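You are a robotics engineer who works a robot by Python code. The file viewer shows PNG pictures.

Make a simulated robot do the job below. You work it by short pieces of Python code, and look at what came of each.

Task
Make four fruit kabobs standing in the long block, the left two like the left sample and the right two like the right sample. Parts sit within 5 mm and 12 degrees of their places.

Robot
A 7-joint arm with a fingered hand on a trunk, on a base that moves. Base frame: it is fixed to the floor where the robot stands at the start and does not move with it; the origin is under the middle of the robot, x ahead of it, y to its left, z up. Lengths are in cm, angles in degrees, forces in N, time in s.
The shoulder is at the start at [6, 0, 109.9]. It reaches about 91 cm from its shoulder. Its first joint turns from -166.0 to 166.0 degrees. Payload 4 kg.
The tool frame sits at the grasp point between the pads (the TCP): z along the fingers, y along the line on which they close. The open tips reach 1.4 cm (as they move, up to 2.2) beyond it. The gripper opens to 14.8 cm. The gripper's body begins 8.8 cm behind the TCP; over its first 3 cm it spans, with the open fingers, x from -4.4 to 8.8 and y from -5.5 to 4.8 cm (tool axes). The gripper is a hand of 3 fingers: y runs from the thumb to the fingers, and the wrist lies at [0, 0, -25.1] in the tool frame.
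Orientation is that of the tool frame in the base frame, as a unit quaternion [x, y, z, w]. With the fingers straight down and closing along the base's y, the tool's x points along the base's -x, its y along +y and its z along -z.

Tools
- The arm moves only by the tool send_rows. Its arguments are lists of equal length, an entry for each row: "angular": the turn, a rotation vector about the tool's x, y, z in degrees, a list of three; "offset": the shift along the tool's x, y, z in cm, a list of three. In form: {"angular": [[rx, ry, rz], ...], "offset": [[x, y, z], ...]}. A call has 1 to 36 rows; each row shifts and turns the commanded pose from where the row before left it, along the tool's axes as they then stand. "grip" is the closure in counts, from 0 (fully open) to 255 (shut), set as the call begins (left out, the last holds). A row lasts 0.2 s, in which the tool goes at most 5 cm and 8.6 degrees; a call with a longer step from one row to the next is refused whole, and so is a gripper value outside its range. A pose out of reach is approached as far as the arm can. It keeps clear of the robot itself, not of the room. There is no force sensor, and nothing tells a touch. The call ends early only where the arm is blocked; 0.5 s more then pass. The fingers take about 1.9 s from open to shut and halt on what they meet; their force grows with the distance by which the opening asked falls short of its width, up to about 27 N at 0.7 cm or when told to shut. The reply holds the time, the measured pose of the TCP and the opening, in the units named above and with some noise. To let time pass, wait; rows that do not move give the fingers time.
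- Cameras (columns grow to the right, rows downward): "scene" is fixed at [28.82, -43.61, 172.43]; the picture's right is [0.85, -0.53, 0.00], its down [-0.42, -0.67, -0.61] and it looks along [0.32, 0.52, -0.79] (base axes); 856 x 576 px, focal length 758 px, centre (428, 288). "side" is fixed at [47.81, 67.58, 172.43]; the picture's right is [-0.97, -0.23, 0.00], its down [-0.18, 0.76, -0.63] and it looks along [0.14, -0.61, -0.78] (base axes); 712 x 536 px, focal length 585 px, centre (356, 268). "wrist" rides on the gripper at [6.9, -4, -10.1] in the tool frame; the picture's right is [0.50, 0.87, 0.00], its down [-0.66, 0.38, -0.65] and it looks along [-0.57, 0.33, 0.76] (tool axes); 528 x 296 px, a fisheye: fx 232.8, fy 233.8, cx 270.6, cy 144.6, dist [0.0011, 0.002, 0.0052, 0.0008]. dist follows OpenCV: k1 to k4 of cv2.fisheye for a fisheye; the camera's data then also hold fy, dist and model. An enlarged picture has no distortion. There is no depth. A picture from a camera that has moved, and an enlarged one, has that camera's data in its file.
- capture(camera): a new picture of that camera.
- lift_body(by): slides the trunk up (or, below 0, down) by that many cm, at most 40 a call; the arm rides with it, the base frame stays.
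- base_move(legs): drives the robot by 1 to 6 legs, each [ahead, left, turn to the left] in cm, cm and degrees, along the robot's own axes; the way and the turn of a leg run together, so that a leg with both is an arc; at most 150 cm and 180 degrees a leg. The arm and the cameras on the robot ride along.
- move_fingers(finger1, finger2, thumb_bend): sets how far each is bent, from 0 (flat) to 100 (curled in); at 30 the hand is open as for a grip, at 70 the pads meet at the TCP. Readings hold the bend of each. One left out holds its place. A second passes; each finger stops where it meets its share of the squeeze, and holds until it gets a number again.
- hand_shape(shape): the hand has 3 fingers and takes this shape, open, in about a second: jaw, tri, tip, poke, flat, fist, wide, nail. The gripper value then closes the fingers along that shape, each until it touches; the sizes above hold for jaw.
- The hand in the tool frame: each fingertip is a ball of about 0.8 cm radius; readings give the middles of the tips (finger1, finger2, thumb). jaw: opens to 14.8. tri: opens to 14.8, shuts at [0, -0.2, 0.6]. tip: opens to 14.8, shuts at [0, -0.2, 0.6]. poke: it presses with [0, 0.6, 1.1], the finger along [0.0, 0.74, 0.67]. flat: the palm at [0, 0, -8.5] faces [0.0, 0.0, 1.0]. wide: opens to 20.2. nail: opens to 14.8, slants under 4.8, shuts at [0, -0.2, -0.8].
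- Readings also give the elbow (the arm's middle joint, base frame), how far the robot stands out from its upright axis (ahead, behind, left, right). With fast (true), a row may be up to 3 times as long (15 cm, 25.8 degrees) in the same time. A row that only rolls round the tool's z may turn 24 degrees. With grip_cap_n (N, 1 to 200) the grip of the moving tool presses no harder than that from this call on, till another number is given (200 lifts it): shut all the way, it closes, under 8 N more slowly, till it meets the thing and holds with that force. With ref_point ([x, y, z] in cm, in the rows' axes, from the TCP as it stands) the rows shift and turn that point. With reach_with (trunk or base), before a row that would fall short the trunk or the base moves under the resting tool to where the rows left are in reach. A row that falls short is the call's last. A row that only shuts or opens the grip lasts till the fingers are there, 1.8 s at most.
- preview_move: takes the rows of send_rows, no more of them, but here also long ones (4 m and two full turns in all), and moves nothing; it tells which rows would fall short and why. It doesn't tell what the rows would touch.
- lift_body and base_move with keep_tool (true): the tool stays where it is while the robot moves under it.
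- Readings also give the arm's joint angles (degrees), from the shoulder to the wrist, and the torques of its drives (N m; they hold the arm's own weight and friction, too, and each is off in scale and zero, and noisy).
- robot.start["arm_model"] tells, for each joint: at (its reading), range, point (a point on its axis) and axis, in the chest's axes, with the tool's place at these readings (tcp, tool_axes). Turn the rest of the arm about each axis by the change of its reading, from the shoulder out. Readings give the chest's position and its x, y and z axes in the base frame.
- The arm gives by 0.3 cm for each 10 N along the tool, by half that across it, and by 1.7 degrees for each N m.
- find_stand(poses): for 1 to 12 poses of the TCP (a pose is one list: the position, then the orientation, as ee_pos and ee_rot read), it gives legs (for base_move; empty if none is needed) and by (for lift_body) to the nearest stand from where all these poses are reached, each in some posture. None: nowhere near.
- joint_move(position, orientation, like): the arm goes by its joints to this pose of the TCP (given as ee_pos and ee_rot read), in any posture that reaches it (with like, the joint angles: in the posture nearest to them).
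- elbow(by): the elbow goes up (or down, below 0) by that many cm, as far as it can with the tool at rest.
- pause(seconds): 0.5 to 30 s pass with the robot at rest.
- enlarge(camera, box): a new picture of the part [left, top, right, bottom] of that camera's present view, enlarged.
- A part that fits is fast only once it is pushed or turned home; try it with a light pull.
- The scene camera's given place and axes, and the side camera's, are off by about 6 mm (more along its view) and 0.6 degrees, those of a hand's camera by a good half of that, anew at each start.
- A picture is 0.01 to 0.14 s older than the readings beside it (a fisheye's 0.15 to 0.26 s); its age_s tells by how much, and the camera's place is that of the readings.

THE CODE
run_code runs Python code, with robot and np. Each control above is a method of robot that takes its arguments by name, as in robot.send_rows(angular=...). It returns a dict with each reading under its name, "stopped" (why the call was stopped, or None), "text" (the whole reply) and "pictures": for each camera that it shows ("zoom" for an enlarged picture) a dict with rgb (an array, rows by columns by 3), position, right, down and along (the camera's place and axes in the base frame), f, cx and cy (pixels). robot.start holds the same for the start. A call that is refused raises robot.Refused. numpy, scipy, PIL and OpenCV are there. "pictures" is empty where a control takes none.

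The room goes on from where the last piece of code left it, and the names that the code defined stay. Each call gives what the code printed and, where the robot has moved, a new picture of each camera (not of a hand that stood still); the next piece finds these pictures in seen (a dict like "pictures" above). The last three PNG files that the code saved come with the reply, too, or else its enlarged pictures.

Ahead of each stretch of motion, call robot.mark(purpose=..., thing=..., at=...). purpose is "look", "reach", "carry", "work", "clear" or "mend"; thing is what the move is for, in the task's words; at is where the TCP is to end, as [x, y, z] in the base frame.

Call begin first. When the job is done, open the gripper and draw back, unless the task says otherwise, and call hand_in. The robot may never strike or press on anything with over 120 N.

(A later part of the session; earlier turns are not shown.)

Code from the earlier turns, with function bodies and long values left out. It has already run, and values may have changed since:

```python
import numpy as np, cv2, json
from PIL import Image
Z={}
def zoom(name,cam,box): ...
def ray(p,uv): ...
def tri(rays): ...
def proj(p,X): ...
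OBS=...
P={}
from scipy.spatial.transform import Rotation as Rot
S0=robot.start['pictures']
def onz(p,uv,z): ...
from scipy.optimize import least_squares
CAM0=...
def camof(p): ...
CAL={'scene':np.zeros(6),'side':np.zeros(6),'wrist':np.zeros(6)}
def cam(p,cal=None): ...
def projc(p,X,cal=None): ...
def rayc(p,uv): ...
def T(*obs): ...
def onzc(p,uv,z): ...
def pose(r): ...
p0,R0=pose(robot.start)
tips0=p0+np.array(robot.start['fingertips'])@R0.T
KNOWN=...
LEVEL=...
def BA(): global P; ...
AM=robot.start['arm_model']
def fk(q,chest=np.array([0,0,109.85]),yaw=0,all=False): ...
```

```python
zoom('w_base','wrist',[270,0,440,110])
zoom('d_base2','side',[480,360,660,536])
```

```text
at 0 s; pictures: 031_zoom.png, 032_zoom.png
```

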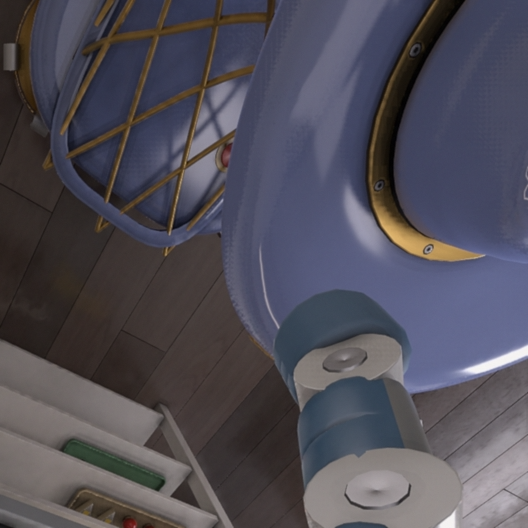

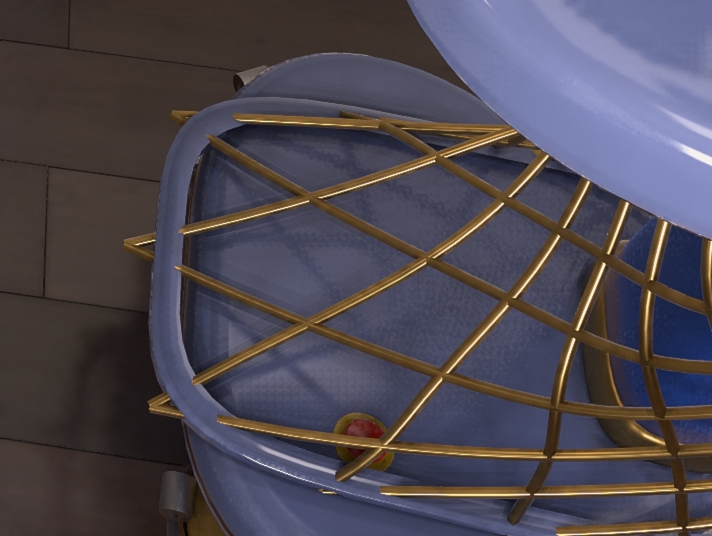

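```python
print(T(('w_base',(98,231)),('d_base2',(125,245))))
print(T(('w_base',(46,167)),('d_base2',(173,113))))
print(T(('w_base',(166,255)),('d_base2',(149,405))))
print(T(('w_base',(255,343)),('d_base',(485,180))))
LIM=np.array(AM['range'])
def ik(p,R,q0,chest,yaw=0):
    def res(q):
        pp,RR=fk(q,chest,yaw)
        return np.concatenate([(pp-p),np.degrees(Rot.from_matrix(RR@R.T).as_rotvec())*0.5,(q-q0)*0.002])
    s=least_squares(res,np.clip(q0,LIM[:,0]+.1,LIM[:,1]-.1),bounds=(LIM[:,0],LIM[:,1]))
    return s.x,np.linalg.norm(s.fun[:6])
def Rz(a): return Rot.from_euler('z',a,degrees=True).as_matrix()
def Ry(a): return Rot.from_euler('y',a,degrees=True).as_matrix()
def Rx(a): return Rot.from_euler('x',a,degrees=True).as_matrix()
def axes(x,z):
    z=np.array(z,float);z/=np.linalg.norm(z);x=np.array(x,float);x=x-z*(x@z);x/=np.linalg.norm(x)
    return np.stack([x,np.cross(z,x),z],1)
ch=np.array([19,4,109.85]);q=np.array(AM['at'])
Rp=axes([0,1,0],[0,0,-1])
for name,p,R in [('k1',[60.8,34,89],Rp),('ins4',[87,-9,97],axes([0,0,1],[1,0,-0.1])),('k2',[67.8,34,89],Rp),('k3',[74.8,34,89],Rp),('k4',[81.8,34,89],Ry(-20)@Rp),('ins1',[84.4,11,97],axes([0,0,1],[1,0,-0.1])),('thr4',[87,-9,107.5],Ry(-15)@Rp),('thr1',[84.4,11,107.5],Ry(-15)@Rp),('O2',[53,-8,88.5],Ry(-15)@Rp)]:
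    q,e=ik(np.array(p,float),R,q,ch);print(name,q.round(0),round(e,2),fk(q,ch,all=True)[2][[3,5]].round(0).tolist())
```

```text
(array([27.3090552 , -0.19213227, 25.8087598 ]), [np.float64(0.48539018394933836), np.float64(0.4853901839493348)])
(array([ 24.16444617, -13.45525724,  26.04583427]), [np.float64(0.4759031323211541), np.float64(0.47590313232115916)])
(array([24.22245332, 12.97121831, 25.88889316]), [np.float64(0.38293507747112515), np.float64(0.38293507747113)])
(array([23.09310909,  2.49773007, 85.25383524]), [np.float64(0.49023806744669945), np.float64(0.49023806744670634)])
k1 [-71.  42. -42. 103.  36.  49.  12.] 0.0 [[35.0, 27.0, 133.0], [61.0, 34.0, 114.0]]
ins4 [  2.  50. -20. 117. -17. -74. 109.] 0.0 [[53.0, 2.0, 129.0], [62.0, -9.0, 99.0]]
k2 [-22.  44.  19.  88. -17.  51.  47.] 0.0 [[48.0, 15.0, 132.0], [68.0, 34.0, 114.0]]
k3 [-21.  53.  18.  70. -17.  60.  41.] 0.0 [[52.0, 15.0, 127.0], [75.0, 34.0, 114.0]]
k4 [-27.  51.   9.  75. -27.  40.  50.] 0.0 [[50.0, 17.0, 128.0], [73.0, 34.0, 113.0]]
ins1 [ -7.  46.   5. 126.  11. -76.  85.] 0.0 [[51.0, 7.0, 131.0], [59.0, 11.0, 99.0]]
thr4 [ 19.  41.  12.  59.  -5.  66. -10.] 0.0 [[48.0, -3.0, 133.0], [81.0, -9.0, 132.0]]
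thr1 [ -0.  33.  12.  72. -10.  61.  13.] 0.0 [[46.0, 5.0, 136.0], [78.0, 11.0, 132.0]]
O2 [ 60.  15.  33. 147.  -5.   8. -25.] 0.74 [[33.0, -5.0, 142.0], [47.0, -8.0, 113.0]]
at 0 s; pictures: none, as the robot has not moved
```

```python
from scipy.spatial.transform import Slerp
LOG=[]
ST={'r':robot.start}
def upd(r,show=True):
    ST['r']=r;LOG.append({k:v for k,v in r.items() if k not in('pictures','text')})
    if show: print('t',r['time'],'stopped',r['stopped'],'pos',r['ee_pos'],'rot',r['ee_rot'],'w',r['gripper_width'],'bend',r['bend'],'\n tips',r['fingertips'],'q',r['joint angles'],'elbow',r['elbow'],'chest',r['chest position'])
    return r
def plan(start,wps,L=2.5):
    # wps: (pos,R,vmax[,wmax]); corners and ends are smoothed by a box filter L rows long
    ps=[np.array(start[0],float)];Rs=[start[1]];ts=[0.]
    for w in wps:
        p=np.array(w[0],float);R=w[1];v=w[2];wm=w[3] if len(w)>3 else 7.5
        d=max(np.linalg.norm(p-ps[-1])/v,np.degrees(Rot.from_matrix(Rs[-1].T@R).magnitude())/wm,1e-3)
        ps.append(p);Rs.append(R);ts.append(ts[-1]+d)
    ts=np.array(ts);ps=np.array(ps);sl=Slerp(ts,Rot.from_matrix(np.array(Rs)))
    n=int(np.ceil(ts[-1]+L-0.3));out=[]
    for i in range(1,n+1):
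        t=np.clip(i*(ts[-1]+L)/n-np.linspace(0,L,21),0,ts[-1])
        p=np.stack([np.interp(t,ts,ps[:,k]) for k in range(3)],1).mean(0)
        out.append((p,sl(t).mean().as_matrix()))
    return out
def rows(start,poses):
    p,R=start;ang=[];off=[]
    for p2,R2 in poses:
        off.append((R.T@(p2-p)).round(4).tolist());ang.append(np.degrees(Rot.from_matrix(R.T@R2).as_rotvec()).round(4).tolist());p,R=p2,R2
    return ang,off
CMD={}
def go(wps,L=2.5,preview=False,show=True,**kw):
    start=CMD['pose'];poses=plan(start,wps,L);ang,off=rows(start,poses)
    assert len(ang)<=36,len(ang)
    if preview:
        r=robot.preview_move(angular=ang,offset=off);print(len(ang),'rows:',r['text']);return poses
    r=upd(robot.send_rows(angular=ang,offset=off,**kw),show)
    CMD['pose']=poses[-1]
    pm,Rm=pose(r);e=pm-poses[-1][0];er=np.degrees(Rot.from_matrix(Rm@poses[-1][1].T).as_rotvec())
    print(' rows',len(ang),'err',e.round(2),er.round(2))
    if r['stopped']: print(r['text'])
    return r
robot.mark(purpose='reach',thing='skewer',at=[60.5,34,96])
r=upd(robot.base_move(legs=[[17,4,0]]))
print(r['text'])
CMD['pose']=pose(r)
Rk=axes(P['k1t']-P['k1d'],[0,0,-1])
_=go([([56,20,106],Rz(15)@Rk,4.5),([60.5,34,96],Rk,3.5)],preview=True)
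```

```text
t 2.0 stopped None pos [44.43, -16.56, 117.37] rot [0.0, 1.0, 0.0, 0.0] w 14.78 bend [30.0, 30.0, 30.0] 
 tips [[7.11, 4.09, 0.66], [-7.11, 4.03, 0.68], [-0.04, -8.2, 0.58]] q [-22.0, -20.3, -50.0, 109.4, -15.5, 84.2, -114.5] elbow [15.28, -1.86, 142.04] chest [16.81, 4.06, 109.82]
time: 2.0
ee_pos: [44.43, -16.56, 117.37]
ee_rot: [0.0, 1.0, 0.0, 0.0]
gripper_width: 14.78
shape: jaw
bend: [30.0, 30.0, 30.0]
fingertips: [[7.11, 4.09, 0.66], [-7.11, 4.03, 0.68], [-0.04, -8.2, 0.58]]
joint angles: [-22.0, -20.3, -50.0, 109.4, -15.5, 84.2, -114.5]
joint torques: [0.08, 0.35, 1.17, -5.87, -0.03, 0.04, -0.01]
elbow: [15.28, -1.86, 142.04]
trunk travel left (down, up): [-53.4, 5.6]
robot x, y, heading: [16.87, 4.23, 0.1]
stands out: [35.8, 32.3, 32.6, 30.0]
chest position: [16.81, 4.06, 109.82]
chest axes: [[1.0, 0.0001, -0.0004], [-0.0001, 1.0, -0.0001], [0.0004, 0.0001, 1.0]]
18 rows: every row is in reach
fingertips at the last pose, as now bent (base frame): [[64.4, 41.2, 95.4], [64.6, 27.0, 95.4], [52.2, 34.0, 95.4]]
at 2 s; pictures: scene, wrist, side
```

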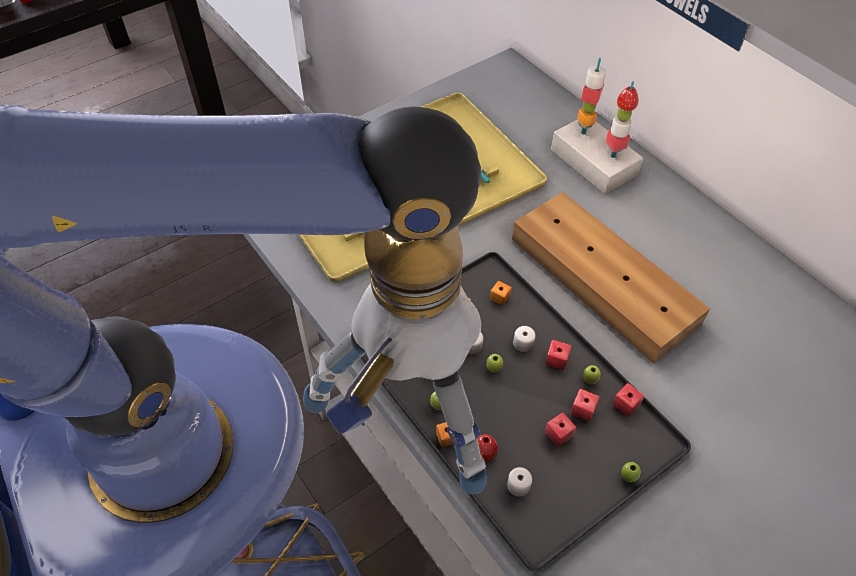

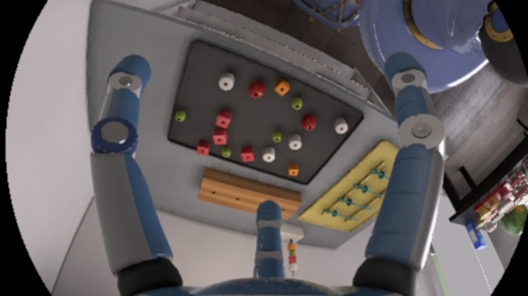

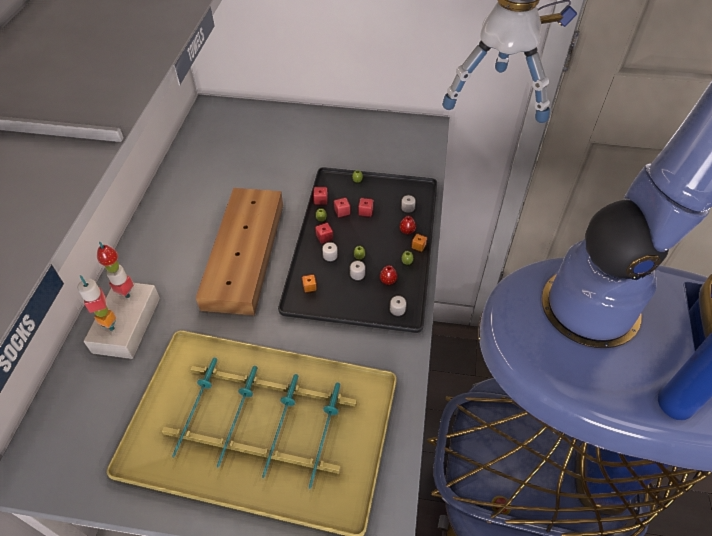

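```python
from PIL import ImageDraw
ZR={}
def zoomat(name,camn,X,half=70):
    uv=projc(S0[camn],X);W,H=(856,576) if camn=='scene' else (712,536)
    hw=half;hh=half*H/W
    u=np.clip(uv[0],hw,W-hw);v=np.clip(uv[1],hh,H-hh)
    p=zoom(name,camn,[int(u-hw),int(v-hh),int(u+hw),int(v+hh)]);ZR[name]=ST['r'];return p
def tipsw(r):
    p,R=pose(r);return p+np.array(r['fingertips'])@R.T
def overlay(name,pts=(),balls=(),lines=(),fn=None,crop=None,scale=1):
    p=Z[name];im=Image.fromarray(p['rgb'])
    if scale!=1: im=im.resize((im.width*scale,im.height*scale),Image.BICUBIC)
    d=ImageDraw.Draw(im);o,R=cam(p)
    pr=lambda X:(projc(p,X)+0.5)*scale-0.5
    for X in pts:
        u,v=pr(X);d.line([u-4,v,u+4,v],fill=(255,255,0));d.line([u,v-4,u,v+4],fill=(255,255,0))
    for X,rad in balls:
        n=(X-o)/np.linalg.norm(X-o);a=np.cross(n,[0,0,1]);a/=np.linalg.norm(a);b=np.cross(n,a)
        t=np.linspace(0,2*np.pi,40)[:,None];c=pr(X+rad*(np.cos(t)*a+np.sin(t)*b))
        d.line([tuple(x) for x in c],fill=(0,255,0))
    for ln in lines: d.line([tuple(x) for x in pr(np.array(ln))],fill=(255,0,255))
    if crop: im=im.crop([c*scale for c in crop])
    if fn: im.save(fn)
    return im
r=ST['r'];tw=tipsw(r)
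zoomat('s_h1','scene',tw.mean(0),125);zoomat('d_h1','side',tw.mean(0),65)
zoom('w_1','wrist',[160,30,400,230]);ZR['w_1']=r
overlay('s_h1',pts=tw,balls=[(t,0.8) for t in tw],fn='a.png');overlay('d_h1',pts=tw,balls=[(t,0.8) for t in tw],fn='b.png')
overlay('w_1',pts=[P[k] for k in P if k[0] in 'hMWGSO'],fn='c.png',scale=2)
```

```text
at 2 s; pictures: a.png, b.png, c.png
```

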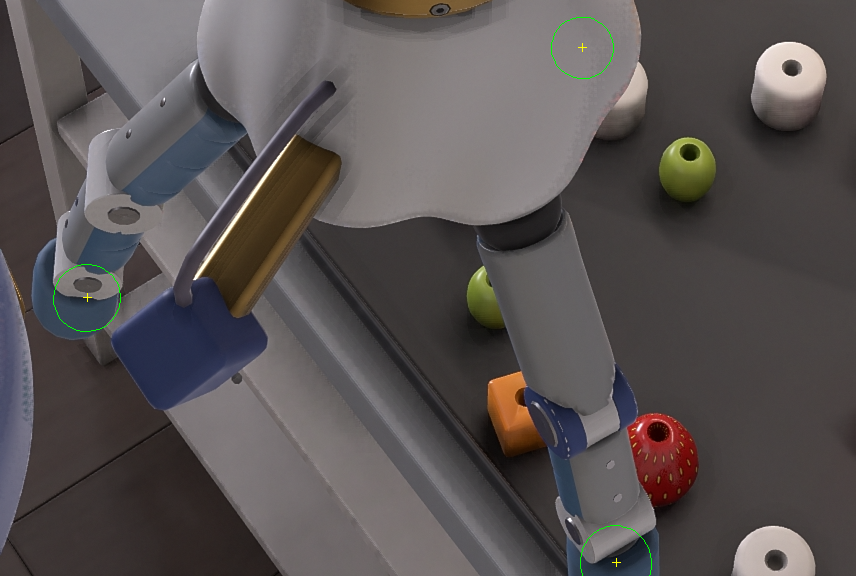

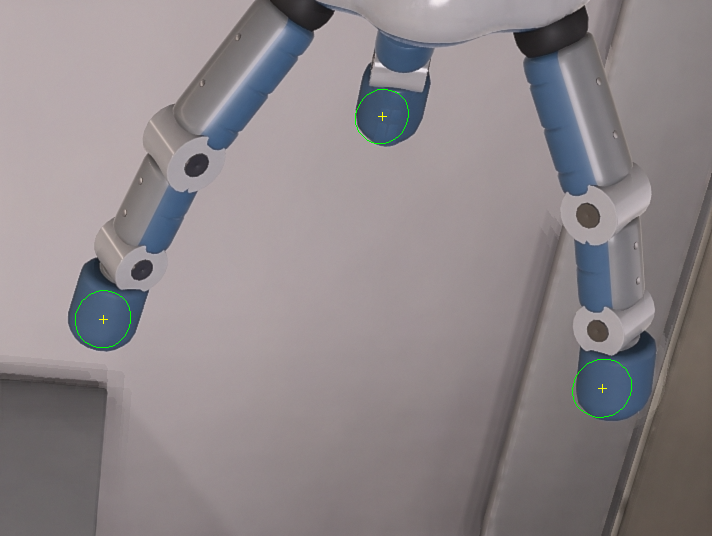

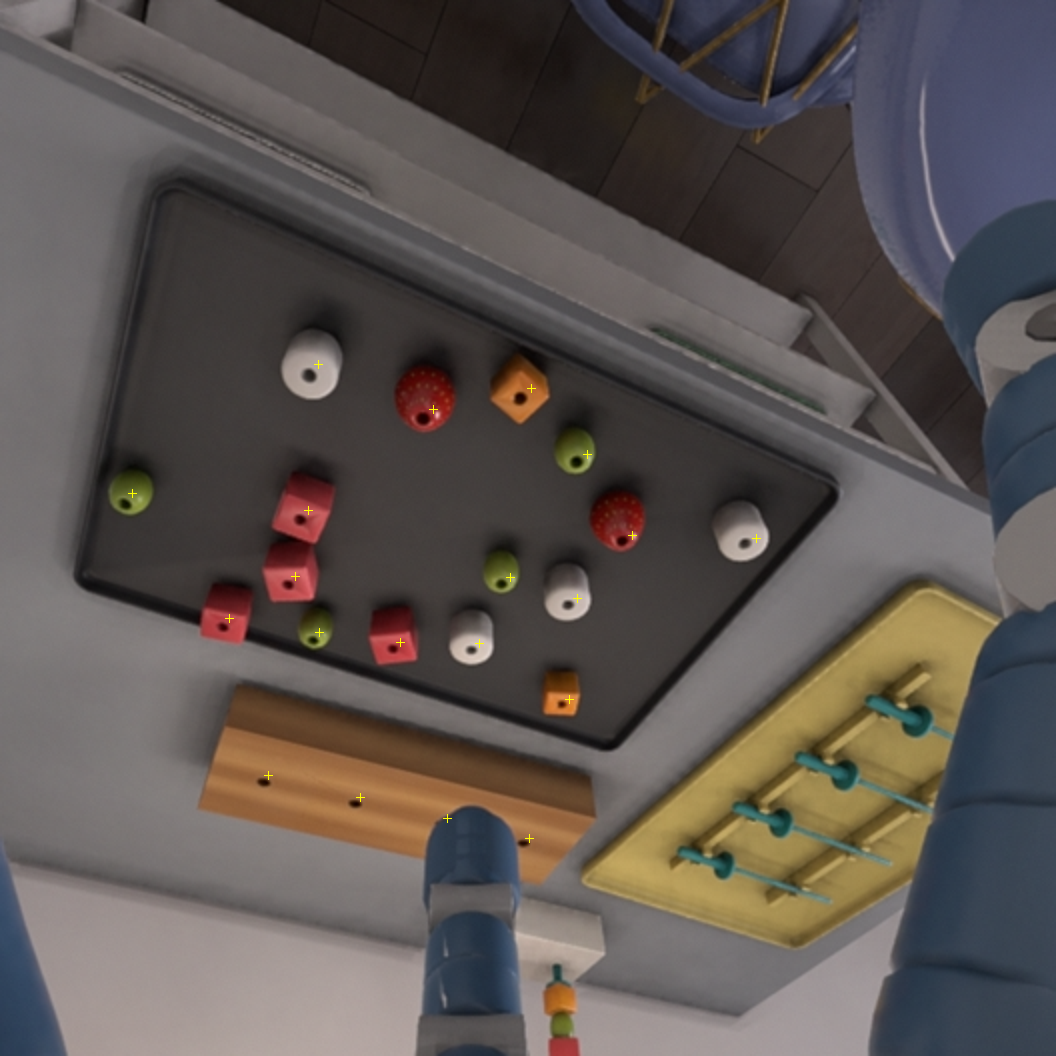

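```python
robot.mark(purpose='reach',thing='skewer',at=[60.8,34,94])
r=go([([56,20,105],Rz(15)@Rk,4.5),([60.8,34,94],Rk,3.5)],grip=195)
tw=tipsw(r)
zoomat('s_h2','scene',[60.8,34,91],72);zoomat('d_h2','side',[60.8,34,91],60)
zoom('w_2','wrist',[150,20,400,270]);ZR['w_2']=r
kp=[P[k] for k in P if k[0]=='k']
overlay('s_h2',pts=list(tw)+kp,balls=[(t,0.8) for t in tw],fn='a.png');overlay('d_h2',pts=list(tw)+kp,balls=[(t,0.8) for t in tw],fn='b.png')
overlay('w_2',pts=list(tw)+kp,balls=[(t,0.8) for t in tw],fn='c.png',scale=2)
```

```text
t 6.1 stopped None pos [60.77, 34.02, 93.95] rot [0.703, 0.712, -0.001, -0.001] w 3.58 bend [61.0, 61.0, 60.0] 
 tips [[2.29, 1.19, 0.46], [-2.12, 1.27, 0.49], [-0.02, -2.59, 0.58]] q [-39.8, 32.0, -2.1, 96.9, 1.6, 51.2, 36.4] elbow [39.01, 17.18, 136.48] chest [16.86, 3.9, 109.95]
 rows 18 err [-0.03  0.02 -0.05] [-0.    0.16  0.04]
at 6 s; pictures: scene, wrist, side, a.png, b.png, c.png
```

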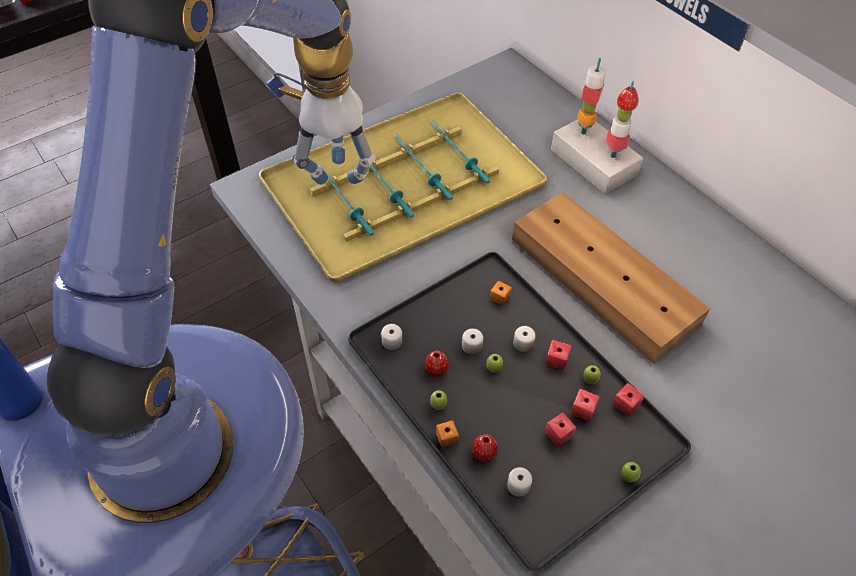

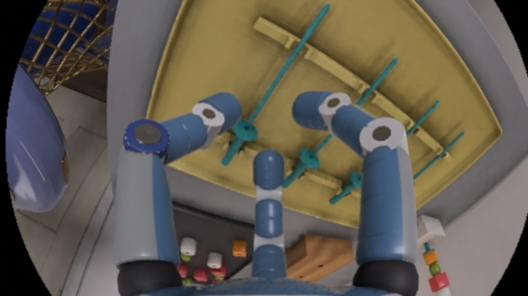

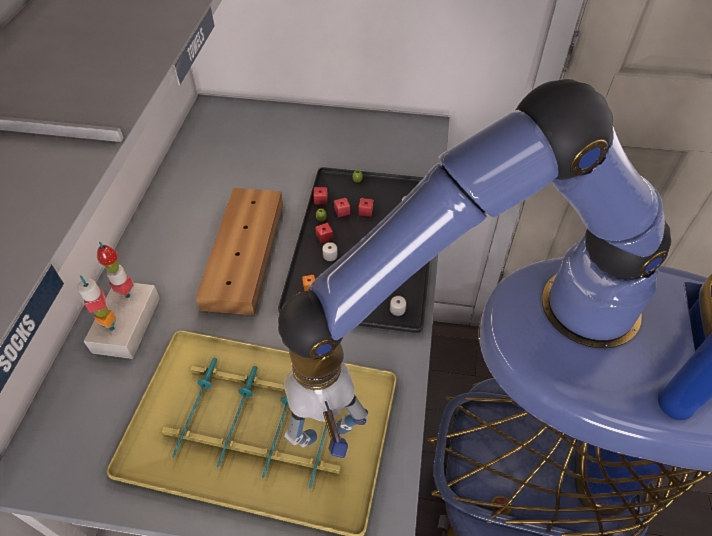

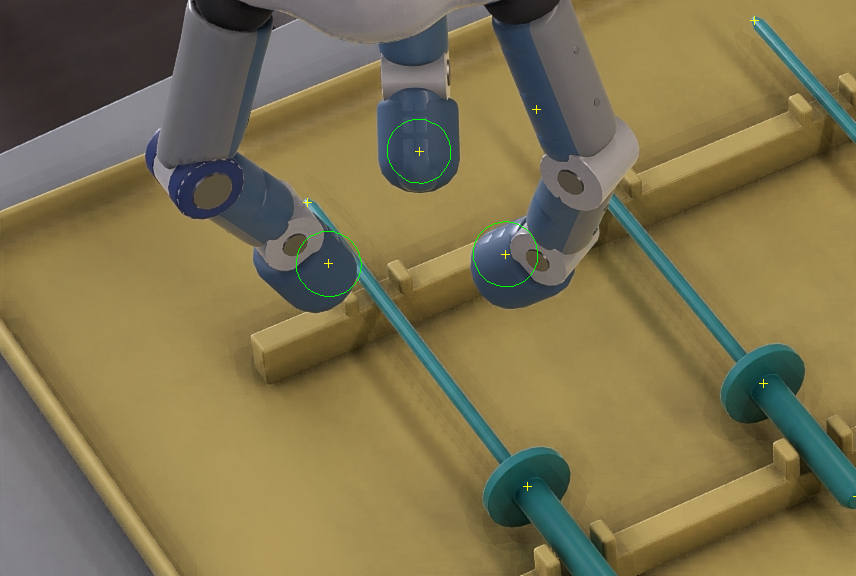

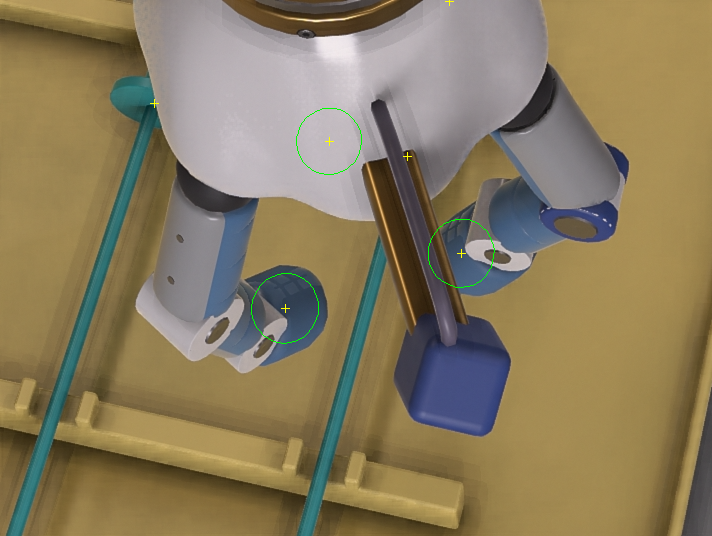

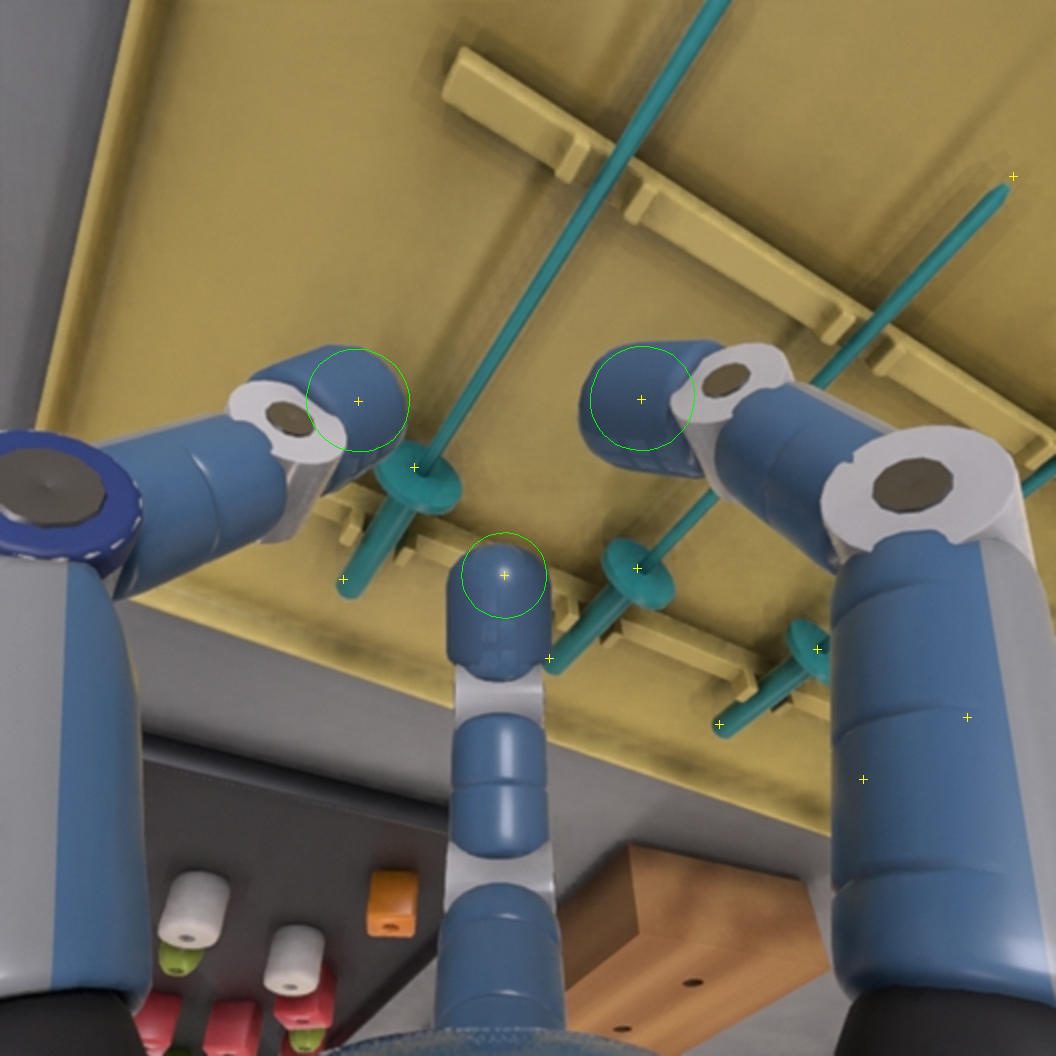

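```python
h2=lambda u,v:((u+.5)/2-.5,(v+.5)/2-.5)
for k,uv in dict(M4=(309.5,375),S2=(423,418),O2=(520.3,398),G2=(576.3,462),S1=(622,540.5),M1=(745,543),G4=(125,503.5),W4=(300.5,519.5),W2=(288,584),W3=(223,626.5),G3=(313,639.5),W1=(393,648.5),G1=(501.5,583),M2=(568.3,604.5),M3=(471.5,649.5),O1=(561.7,704),h4=(264,782),h3=(356,803),h1=(524,843)).items():
    OBS[k].append(('w_1',h2(*uv)))
for k,uv in dict(k2t=(1005,187),k1d=(420,478),k2d=(638,574),h1=(693,983),h2=(623,1029),M1=(187,938),M2=(291,987),O1=(391,927)).items():
    OBS[k].append(('w_2',h2(*uv)))
ZR['d_hand0']=ZR['s_hand0']=robot.start
FAZ={'f1':30,'f2':150,'th':-90}
# joint caps: (picture, finger, joint key, side sign, uv)
CAPS=[('s_h2','th','P61',-1,(212,190)),('s_h2','th','D61',-1,(295,244.5)),('s_h2','f2','P61',1,(570.5,181)),('s_h2','f2','D61',1,(537.5,260)),
('d_h2','th','P61',1,(576,228)),('d_h2','th','D61',1,(498,256.5)),('d_h2','f1','P61',-1,(217,331)),('d_h2','f1','D61',-1,(265,346.5)),
('w_2','th','D61',1,h2(290,419)),('w_2','f1','P61',-1,h2(912,485)),('w_2','f1','D61',-1,h2(726,380)),
('d_h1','f2','P30',-1,(196.5,165)),('d_h1','f2','D30',-1,(141.5,268.5)),('d_h1','f1','P30',1,(588,215.5)),('d_h1','f1','D30',1,(597.5,330.5)),
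('d_hand0','f2','P30',-1,(168.5,313)),('d_hand0','f2','D30',-1,(115,391.5)),('d_hand0','f1','P30',1,(472,350)),('d_hand0','f1','D30',1,(467.5,437.5)),
('s_h1','f1','P30',-1,(123.5,216)),('s_h1','f1','D30',-1,(87.5,285)),('s_h1','th','D30',1,(573,529)),
('s_hand0','f1','P30',-1,(153,440)),('s_hand0','f2','P30',1,(707.5,149.5)),('s_hand0','f2','D30',1,(751.5,168))]
CAPX={'P61':[5.5,-2.5,0.9],'D61':[3.7,0,0.8],'P30':[7,-3,0.9],'D30':[8,-1,0.8]}
def capw(n,f,x,s,tipcorr=0):
    a=np.radians(FAZ[f]);er=np.array([np.cos(a),np.sin(a),0]);et=np.array([-np.sin(a),np.cos(a),0])
    p,R=pose(ZR[n]);return p+R@(er*x[0]+np.array([0,0,x[1]])+s*et*x[2])
TOOLOBS={}   # features riding rigidly with the tool: key -> [(picture, uv)]
TP={}
def BA(verbose=True):
    global P
    keys=list(OBS);ck=list(CAPX);tk=list(TOOLOBS)
    pics=sorted({c[0] for c in CAPS}|{n for k in keys for n,_ in OBS[k] if n[0]=='w'}|{n for k in tk for n,_ in TOOLOBS[k]})
    times=sorted({ZR[n]['time'] for n in pics})
    for k in tk:
        if k not in TP:
            n=TOOLOBS[k][0][0];p,R=pose(ZR[n]);TP[k]=R.T@(T(*[o for o in TOOLOBS[k] if ZR[o[0]]['time']==ZR[n]['time']])[0]-p)
    x0=np.concatenate([CAL['scene'],CAL['side'],CAL['wrist']]+[P[k] if k in P else T(*OBS[k])[0] for k in keys]+[CAPX[k] for k in ck]+[TP[k] for k in tk]+[np.zeros(6)]*len(times))
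    def unpack(x):
        cal={'scene':x[:6],'side':x[6:12],'wrist':x[12:18]};i=18
        pts=dict(zip(keys,x[i:i+3*len(keys)].reshape(-1,3)));i+=3*len(keys)
        cp=dict(zip(ck,x[i:i+3*len(ck)].reshape(-1,3)));i+=3*len(ck)
        tp=dict(zip(tk,x[i:i+3*len(tk)].reshape(-1,3)));i+=3*len(tk)
        dp=dict(zip(times,x[i:].reshape(-1,6)))
        return cal,pts,cp,tp,dp
    def res(x,detail=False):
        cal,pts,cp,tp,dp=unpack(x)
        cams={}
        def pj(n,X):
            if n not in cams: cams[n]=cam(Z[n],cal)
            o,R=cams[n];v=(X-o)@R;p=Z[n];return np.array([p['cx']+p['f']*v[0]/v[2],p['cy']+p['f']*v[1]/v[2]])
        def shift(n,X,sg):
            d=dp[ZR[n]['time']];return X+sg*(d[:3]+np.cross(np.radians(d[3:]),X-ZR[n]['ee_pos']))
        r=[x[:6]/[.35,.35,.7,.35,.35,.35],x[6:12]/[.35,.35,.7,.35,.35,.35],x[12:18]/[.2,.2,.4,.2,.2,.2]];lab=['p']*3
        for t in times: r.append(dp[t]/[.04,.04,.04,.08,.08,.08]);lab.append(t)
        for k in keys:
            for n,uv in OBS[k]:
                X=shift(n,pts[k],-1) if n[0]=='w' else pts[k]
                r.append((pj(n,X)-uv)/(0.7 if n[0]=='w' else 1.0));lab.append((k,n))
        for n,f,k,s,uv in CAPS:
            X=capw(n,f,cp[k],s)
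            if n[0]!='w': X=shift(n,X,1)
            o,R=cam(Z[n],cal) if n not in cams else cams[n]
            sg=max(1,0.06*Z[n]['f']/((X-o)@R[:,2]))
            r.append((pj(n,X)-uv)/sg);lab.append((n,f,k))
        for k in tk:
            for n,uv in TOOLOBS[k]:
                p,R=pose(ZR[n]);X=p+R@tp[k]
                if n[0]!='w': X=shift(n,X,1)
                r.append((pj(n,X)-uv)/1.2);lab.append((k,n))
        for g in LEVEL:
            z=np.array([pts[k][2] for k in g]);r.append((z-z.mean())/0.03);lab.append(g[0])
        if detail: return [(l,a.round(1).tolist()) for l,a in zip(lab,r) if np.abs(a).max()>1.8]
        return np.concatenate(r)
    s=least_squares(res,x0,loss='soft_l1',f_scale=2,max_nfev=12)
    cal,P,cp,tp,dp=unpack(s.x);CAL.update(cal);CAPX.update(cp);TP.update(tp)
    print('cost',s.cost,len(s.fun),{k:v.round(2) for k,v in CAL.items()});print({k:v.round(2) for k,v in cp.items()},{k:v.round(2) for k,v in tp.items()})
    print(res(s.x,True))
    C=np.linalg.inv(s.jac.T@s.jac);i=18+3*keys.index('h2');print('sd h2',np.sqrt(np.diag(C))[i:i+3])
BA()
for k in P: print(k,P[k].round(2))
```

```text
cost 740.6990637644969 368 {'scene': array([-0.24,  0.2 ,  0.55,  0.07,  0.03, -0.43]), 'side': array([-0.03, -0.17,  0.1 ,  0.15, -0.11,  0.06]), 'wrist': array([-0.08, -0.35,  0.01,  0.16,  0.26,  0.48])}
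{'P61': array([ 5.25, -3.19,  0.45]), 'D61': array([ 3.74, -0.24,  0.49]), 'P30': array([ 6.6 , -4.18,  0.73]), 'D30': array([ 7.8 , -1.13,  0.83])} {}
[('p', [-0.4, -1.8, 0.0, 0.8, 1.3, 2.4]), (0.0, [0.2, -1.1, 5.0, 0.3, -0.2, 0.1]), (2.0, [-2.8, 0.5, 6.5, 3.6, 1.3, 1.9]), (6.1, [-1.9, 0.0, 6.1, 0.5, -0.3, -3.7]), (('M1', 'w_2'), [-131.6, -74.5]), (('M2', 'w_2'), [-72.6, -32.9]), (('s_h2', 'th', 'D61'), [-3.6, 5.9]), (('s_h2', 'f2', 'P61'), [2.7, 1.7]), (('s_h2', 'f2', 'D61'), [-2.7, -2.1]), (('d_h2', 'th', 'P61'), [-2.8, -1.6]), (('d_h2', 'th', 'D61'), [3.4, 3.4]), (('d_h2', 'f1', 'P61'), [-4.7, 0.1]), (('d_h2', 'f1', 'D61'), [-0.9, -3.6]), (('w_2', 'th', 'D61'), [0.1, -4.6]), (('w_2', 'f1', 'D61'), [-2.7, 3.8]), (('s_hand0', 'f2', 'P30'), [-2.9, 0.7])]
sd h2 [0.09050912 0.07453946 0.2871347 ]
h1 [84.39 11.02 90.19]
h2 [85.25  4.3  90.19]
h3 [86.1  -2.41 90.19]
h4 [86.94 -9.12 90.19]
bc1 [78.97 14.1  90.17]
bc2 [88.8  15.35 90.19]
bc3 [ 92.32 -12.27  90.18]
bc4 [ 82.5  -13.45  90.2 ]
bb1 [79.05 14.14 86.34]
O1 [71.15  5.98 88.55]
M1 [54.49  7.32 88.97]
M2 [63.27  1.13 88.98]
M3 [69.38 -2.11 88.97]
M4 [ 57.1  -18.18  88.97]
W1 [71.72 -6.47 88.99]
W2 [ 70.05 -14.17  88.99]
W3 [ 75.15 -16.41  88.99]
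W4 [ 65.32 -15.3   88.99]
S1 [57.44  0.78 89.6 ]
S2 [ 56.16 -12.39  89.6 ]
G1 [63.87 -3.21 88.9 ]
G2 [54.78 -4.04 88.91]
G3 [ 73.57 -11.13  88.91]
G4 [ 69.09 -23.99  88.91]
O2 [53.24 -8.46 88.55]
k1t [60.79 41.62 87.94]
k2t [67.76 41.71 87.94]
k3t [74.71 41.76 87.95]
k4t [81.68 41.82 87.95]
k1d [60.94 29.42 87.91]
k2d [67.89 29.46 87.92]
k3d [74.86 29.52 87.93]
k4d [81.82 29.57 87.93]
k1e [60.99 24.71 87.87]
k2e [67.97 24.8  87.88]
k3e [74.93 24.86 87.88]
k4e [81.88 24.93 87.88]
sLt [100.01  24.4  104.37]
sRt [100.55  17.63 104.37]
sLh [100.04  24.38 102.11]
sRh [100.59  17.65 103.09]
sLb [100.05  24.38  90.11]
sRb [100.58  17.65  90.08]
sc1 [96.08 27.06 90.03]
sc2 [97.09 14.33 90.03]
lab_b [ 86.13  -6.18 128.78]
lab_t [ 86.12  -6.15 131.69]
at 6 s; pictures: none, as the robot has not moved
```

```python
OBS['M1']=[o for o in OBS['M1'] if o[0]!='w_2'];OBS['M2']=[o for o in OBS['M2'] if o[0]!='w_2']
OBS['M2'].append(('w_2',h2(187,938)));OBS['M3'].append(('w_2',h2(291,987)))
BA()
for k in ['h1','h4','k1t','k1d','k4d','M1','O2','G4']: print(k,P[k].round(2))
for o in [[('d_h2',(498,256.5)),('w_2',h2(290,419))],[('d_h2',(576,228)),('w_2',h2(50,487))],[('d_h2',(217,331)),('w_2',h2(912,485))],[('d_h2',(265,346.5)),('w_2',h2(726,380))]]:
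    X,e=T(*o);p,R=pose(ZR['w_2']);print((R.T@(X-p)).round(2),np.round(e,2))
```

```text
cost 78.88723009593596 368 {'scene': array([-0.28,  0.18,  0.57,  0.06,  0.06, -0.42]), 'side': array([-0.09, -0.2 ,  0.09,  0.13, -0.1 ,  0.05]), 'wrist': array([-0.09, -0.2 , -0.15,  0.17,  0.38,  0.59])}
{'P61': array([ 5.27, -3.75,  0.72]), 'D61': array([ 3.72, -0.49,  0.46]), 'P30': array([ 6.64, -4.53,  0.89]), 'D30': array([ 7.79, -1.37,  0.84])} {}
[('p', [-0.4, -1.0, -0.4, 0.8, 1.9, 3.0]), (('s_h2', 'th', 'P61'), [2.5, -0.4]), (('s_h2', 'th', 'D61'), [-3.4, 5.8]), (('s_h2', 'f2', 'D61'), [-2.5, -2.4]), (('d_h2', 'th', 'P61'), [-3.0, -0.7]), (('d_h2', 'th', 'D61'), [3.7, 1.7]), (('d_h2', 'f1', 'D61'), [-0.4, -5.0]), (('w_2', 'th', 'D61'), [-0.3, -4.0]), (('w_2', 'f1', 'D61'), [-3.1, 4.2])]
sd h2 [0.07876461 0.07437778 0.25014096]
h1 [84.45 11.03 90.18]
h4 [86.98 -9.12 90.17]
k1t [60.85 41.62 87.9 ]
k1d [61.   29.4  87.89]
k4d [81.88 29.57 87.9 ]
M1 [54.5   7.35 88.9 ]
O2 [53.28 -8.45 88.52]
G4 [ 69.13 -23.99  88.87]
[ 0.63 -3.62 -1.11] [0.02 0.02]
[ 0.8  -5.53 -3.98] [0.01 0.01]
[ 4.9   1.85 -3.91] [0.02 0.02]
[ 3.85  1.25 -0.81] [0.03 0.03]
at 6 s; pictures: none, as the robot has not moved
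```

```python
CAPS=[(n,f,('T'+k if f=='th' else k),s,uv) for n,f,k,s,uv in CAPS if not(f=='th' and k=='D30')]
CAPS.append(('w_2','th','TP61',1,h2(50,487)))
CAPX['TP61']=[5.5,-4,0.8];CAPX['TD61']=[3.6,-1.1,0.7]
BA()
for k in ['h1','h2','h3','h4','bb1','k1t','k1d','k2d','k3d','k4d','M1','O2','G4','W1','S1']: print(k,P[k].round(2))
# rack: rail and prong positions, tray floor
print('prong far k1', T(('s_h2',(397,265)),('d_h2',(295,442))))
print('rail end top/bottom', T(('s_h2',(258,337)),('d_h2',(463,483))), T(('w_2',h2(443,97)),('s_h2',(268,383))))
```

```text
cost 19.16720124676752 368 {'scene': array([-0.29,  0.02,  0.22, -0.  ,  0.14, -0.35]), 'side': array([-0.25, -0.28, -0.34,  0.08, -0.09,  0.1 ]), 'wrist': array([ 0.18, -0.16, -0.21,  0.22,  0.11,  0.52])}
{'P61': array([ 5.39, -3.99,  0.76]), 'D61': array([ 4.18, -0.81,  0.72]), 'P30': array([ 6.67, -4.65,  0.9 ]), 'D30': array([ 7.83, -1.46,  0.84]), 'TP61': array([ 5.37, -4.07,  0.94]), 'TD61': array([ 3.46, -1.26,  0.82])} {}
[('p', [0.9, -0.8, -0.5, 1.1, 0.5, 2.6])]
sd h2 [0.08042717 0.07098372 0.24747684]
h1 [84.74 11.03 90.08]
h2 [85.58  4.28 90.08]
h3 [86.42 -2.47 90.08]
h4 [87.26 -9.22 90.08]
bb1 [79.37 14.16 86.19]
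k1t [61.05 41.79 87.79]
k1d [61.19 29.5  87.8 ]
k2d [68.18 29.55 87.81]
k3d [75.17 29.61 87.8 ]
k4d [82.18 29.65 87.81]
M1 [54.62  7.38 88.84]
O2 [53.38 -8.48 88.45]
G4 [ 69.29 -24.12  88.79]
W1 [71.97 -6.52 88.87]
S1 [57.62  0.79 89.5 ]
prong far k1 (array([61.84461057, 37.82413465, 88.40223447]), [np.float64(0.04836739088693888), np.float64(0.04836739088696067)])
rail end top/bottom (array([57.61072768, 37.71940163, 87.98347959]), [np.float64(0.0014793439747688218), np.float64(0.0014793439747603648)]) (array([57.6413621 , 37.38355092, 86.58182599]), [np.float64(0.07637592223958374), np.float64(0.07637592223957704)])
at 6 s; pictures: none, as the robot has not moved
```

```python
def skewer_grasp(k,y=33.8):
    d=P[k+'t']-P[k+'d'];d[2]=0;d/=np.linalg.norm(d)
    c=P[k+'d']+d*(y-P[k+'d'][1])/d[1];R=axes(d,[0,0,-1])
    return c-R@np.array([0,-0.35,0.6]),R
pg,Rg=skewer_grasp('k1');print(pg)
robot.mark(purpose='reach',thing='skewer',at=pg.tolist())
r=go([(pg+[0,0,3],Rg,2),(pg,Rg,1.2)],L=2,grip=210)
def close(cap,n=1):
    return upd(robot.send_rows(angular=[[0,0,0]]*n,offset=[[0,0,0]]*n,grip=255,grip_cap_n=cap))
r=close(12)
tw=tipsw(r)
zoomat('s_h3','scene',pg,72);zoomat('d_h3','side',pg,60)
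zoom('w_3','wrist',[170,20,370,220]);ZR['w_3']=r
```

```text
[61.49501658 33.80395161 88.40125528]
t 7.8 stopped None pos [61.34, 33.74, 88.48] rot [0.703, 0.712, 0.0, 0.0] w 2.71 bend [63.0, 63.0, 63.0] 
 tips [[1.77, 0.93, 0.63], [-1.76, 1.16, 0.64], [-0.07, -2.17, 0.57]] q [-39.0, 37.9, -1.9, 97.8, 1.8, 44.4, 35.5] elbow [41.1, 18.6, 134.22] chest [16.86, 3.89, 109.95]
 rows 6 err [-0.16 -0.06  0.08] [0.   0.   0.08]
t 9.3 stopped None pos [61.34, 33.76, 88.45] rot [0.703, 0.712, 0.0, -0.001] w 0.41 bend [70.0, 70.0, 68.0] 
 tips [[0.68, 0.47, 0.48], [-0.63, 0.41, 0.59], [-0.02, -1.07, 0.65]] q [-39.0, 38.0, -1.9, 97.7, 1.8, 44.4, 35.5] elbow [41.1, 18.6, 134.22] chest [16.86, 3.9, 109.95]
at 9 s; pictures: scene, wrist, side, 046_zoom.png, 047_zoom.png, 048_zoom.png
```

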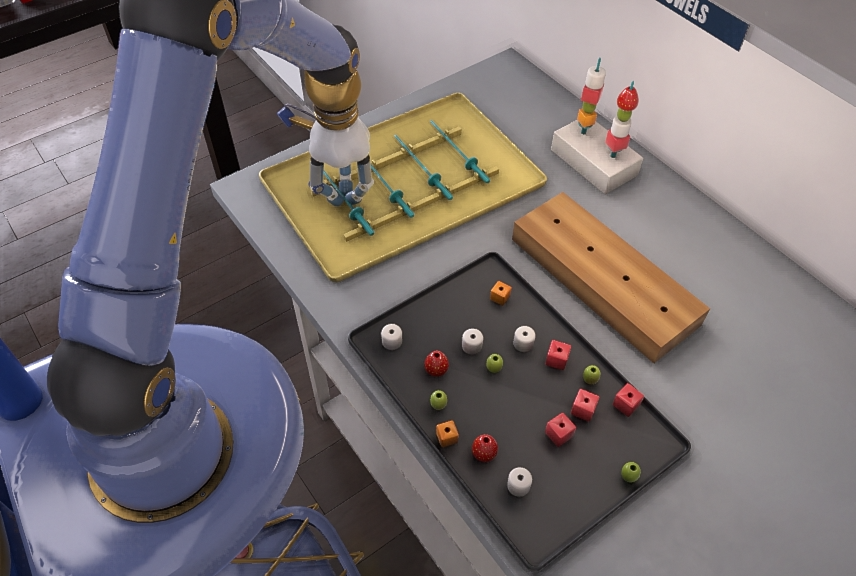

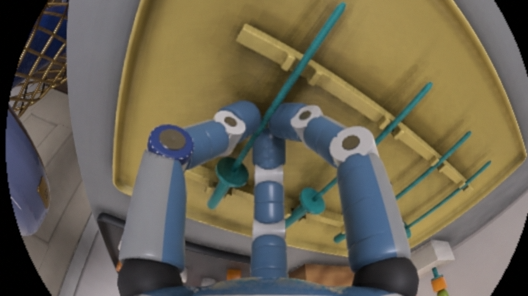

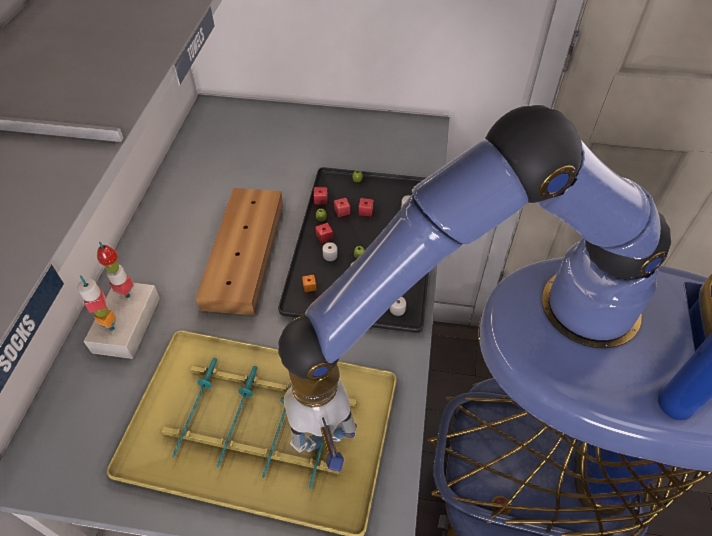

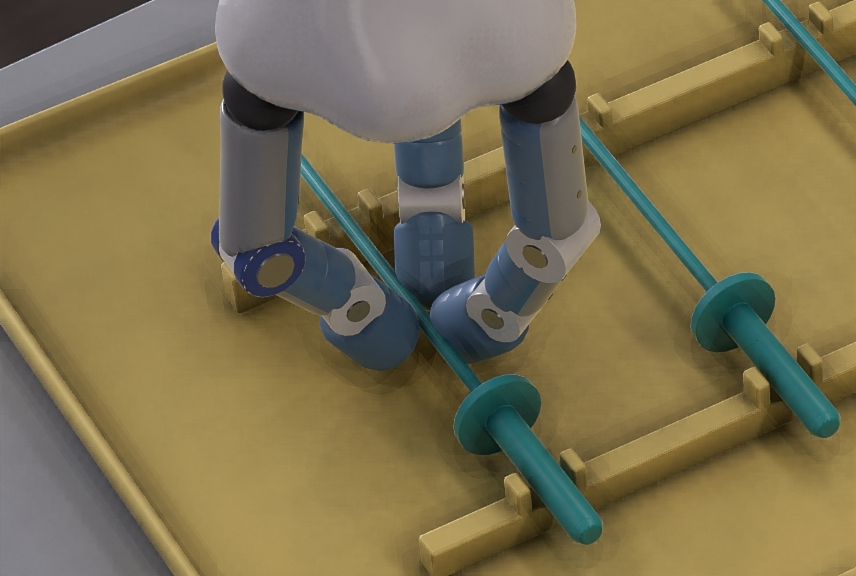

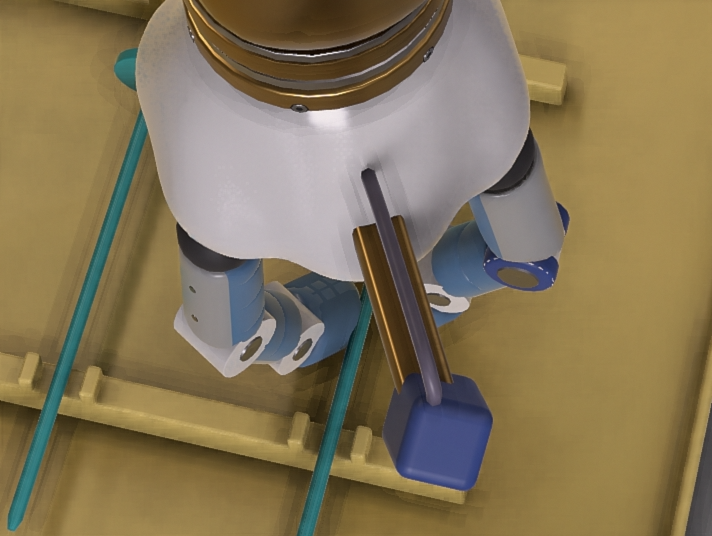

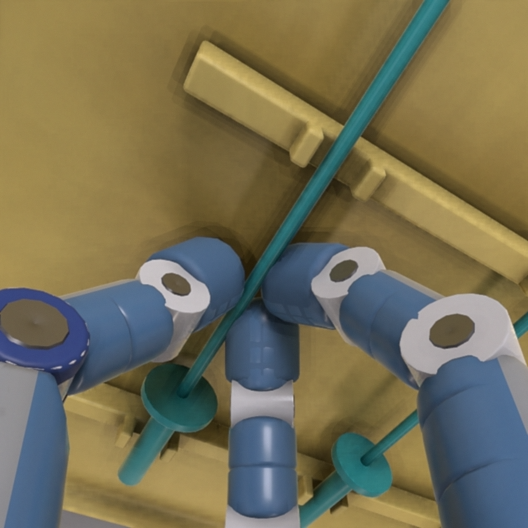

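```python
zoom('w_3b','wrist',[180,0,400,220]);ZR['w_3b']=r
zoomat('d_h3b','side',P['k1t'],60)
overlay('w_3b',pts=list(tw)+kp,balls=[(t,0.8) for t in tw],lines=[[P['k1e'],P['k1t']]],fn='a.png',scale=2)
overlay('s_h3',pts=list(tw)+[P['k1d'],P['k1e']],balls=[(t,0.8) for t in tw],lines=[[P['k1e'],P['k1t']]],fn='b.png')
overlay('d_h3b',pts=[P['k1t']],lines=[[P['k1e'],P['k1t']]],fn='c.png')
```

```text
at 9 s; pictures: a.png, b.png, c.png
```

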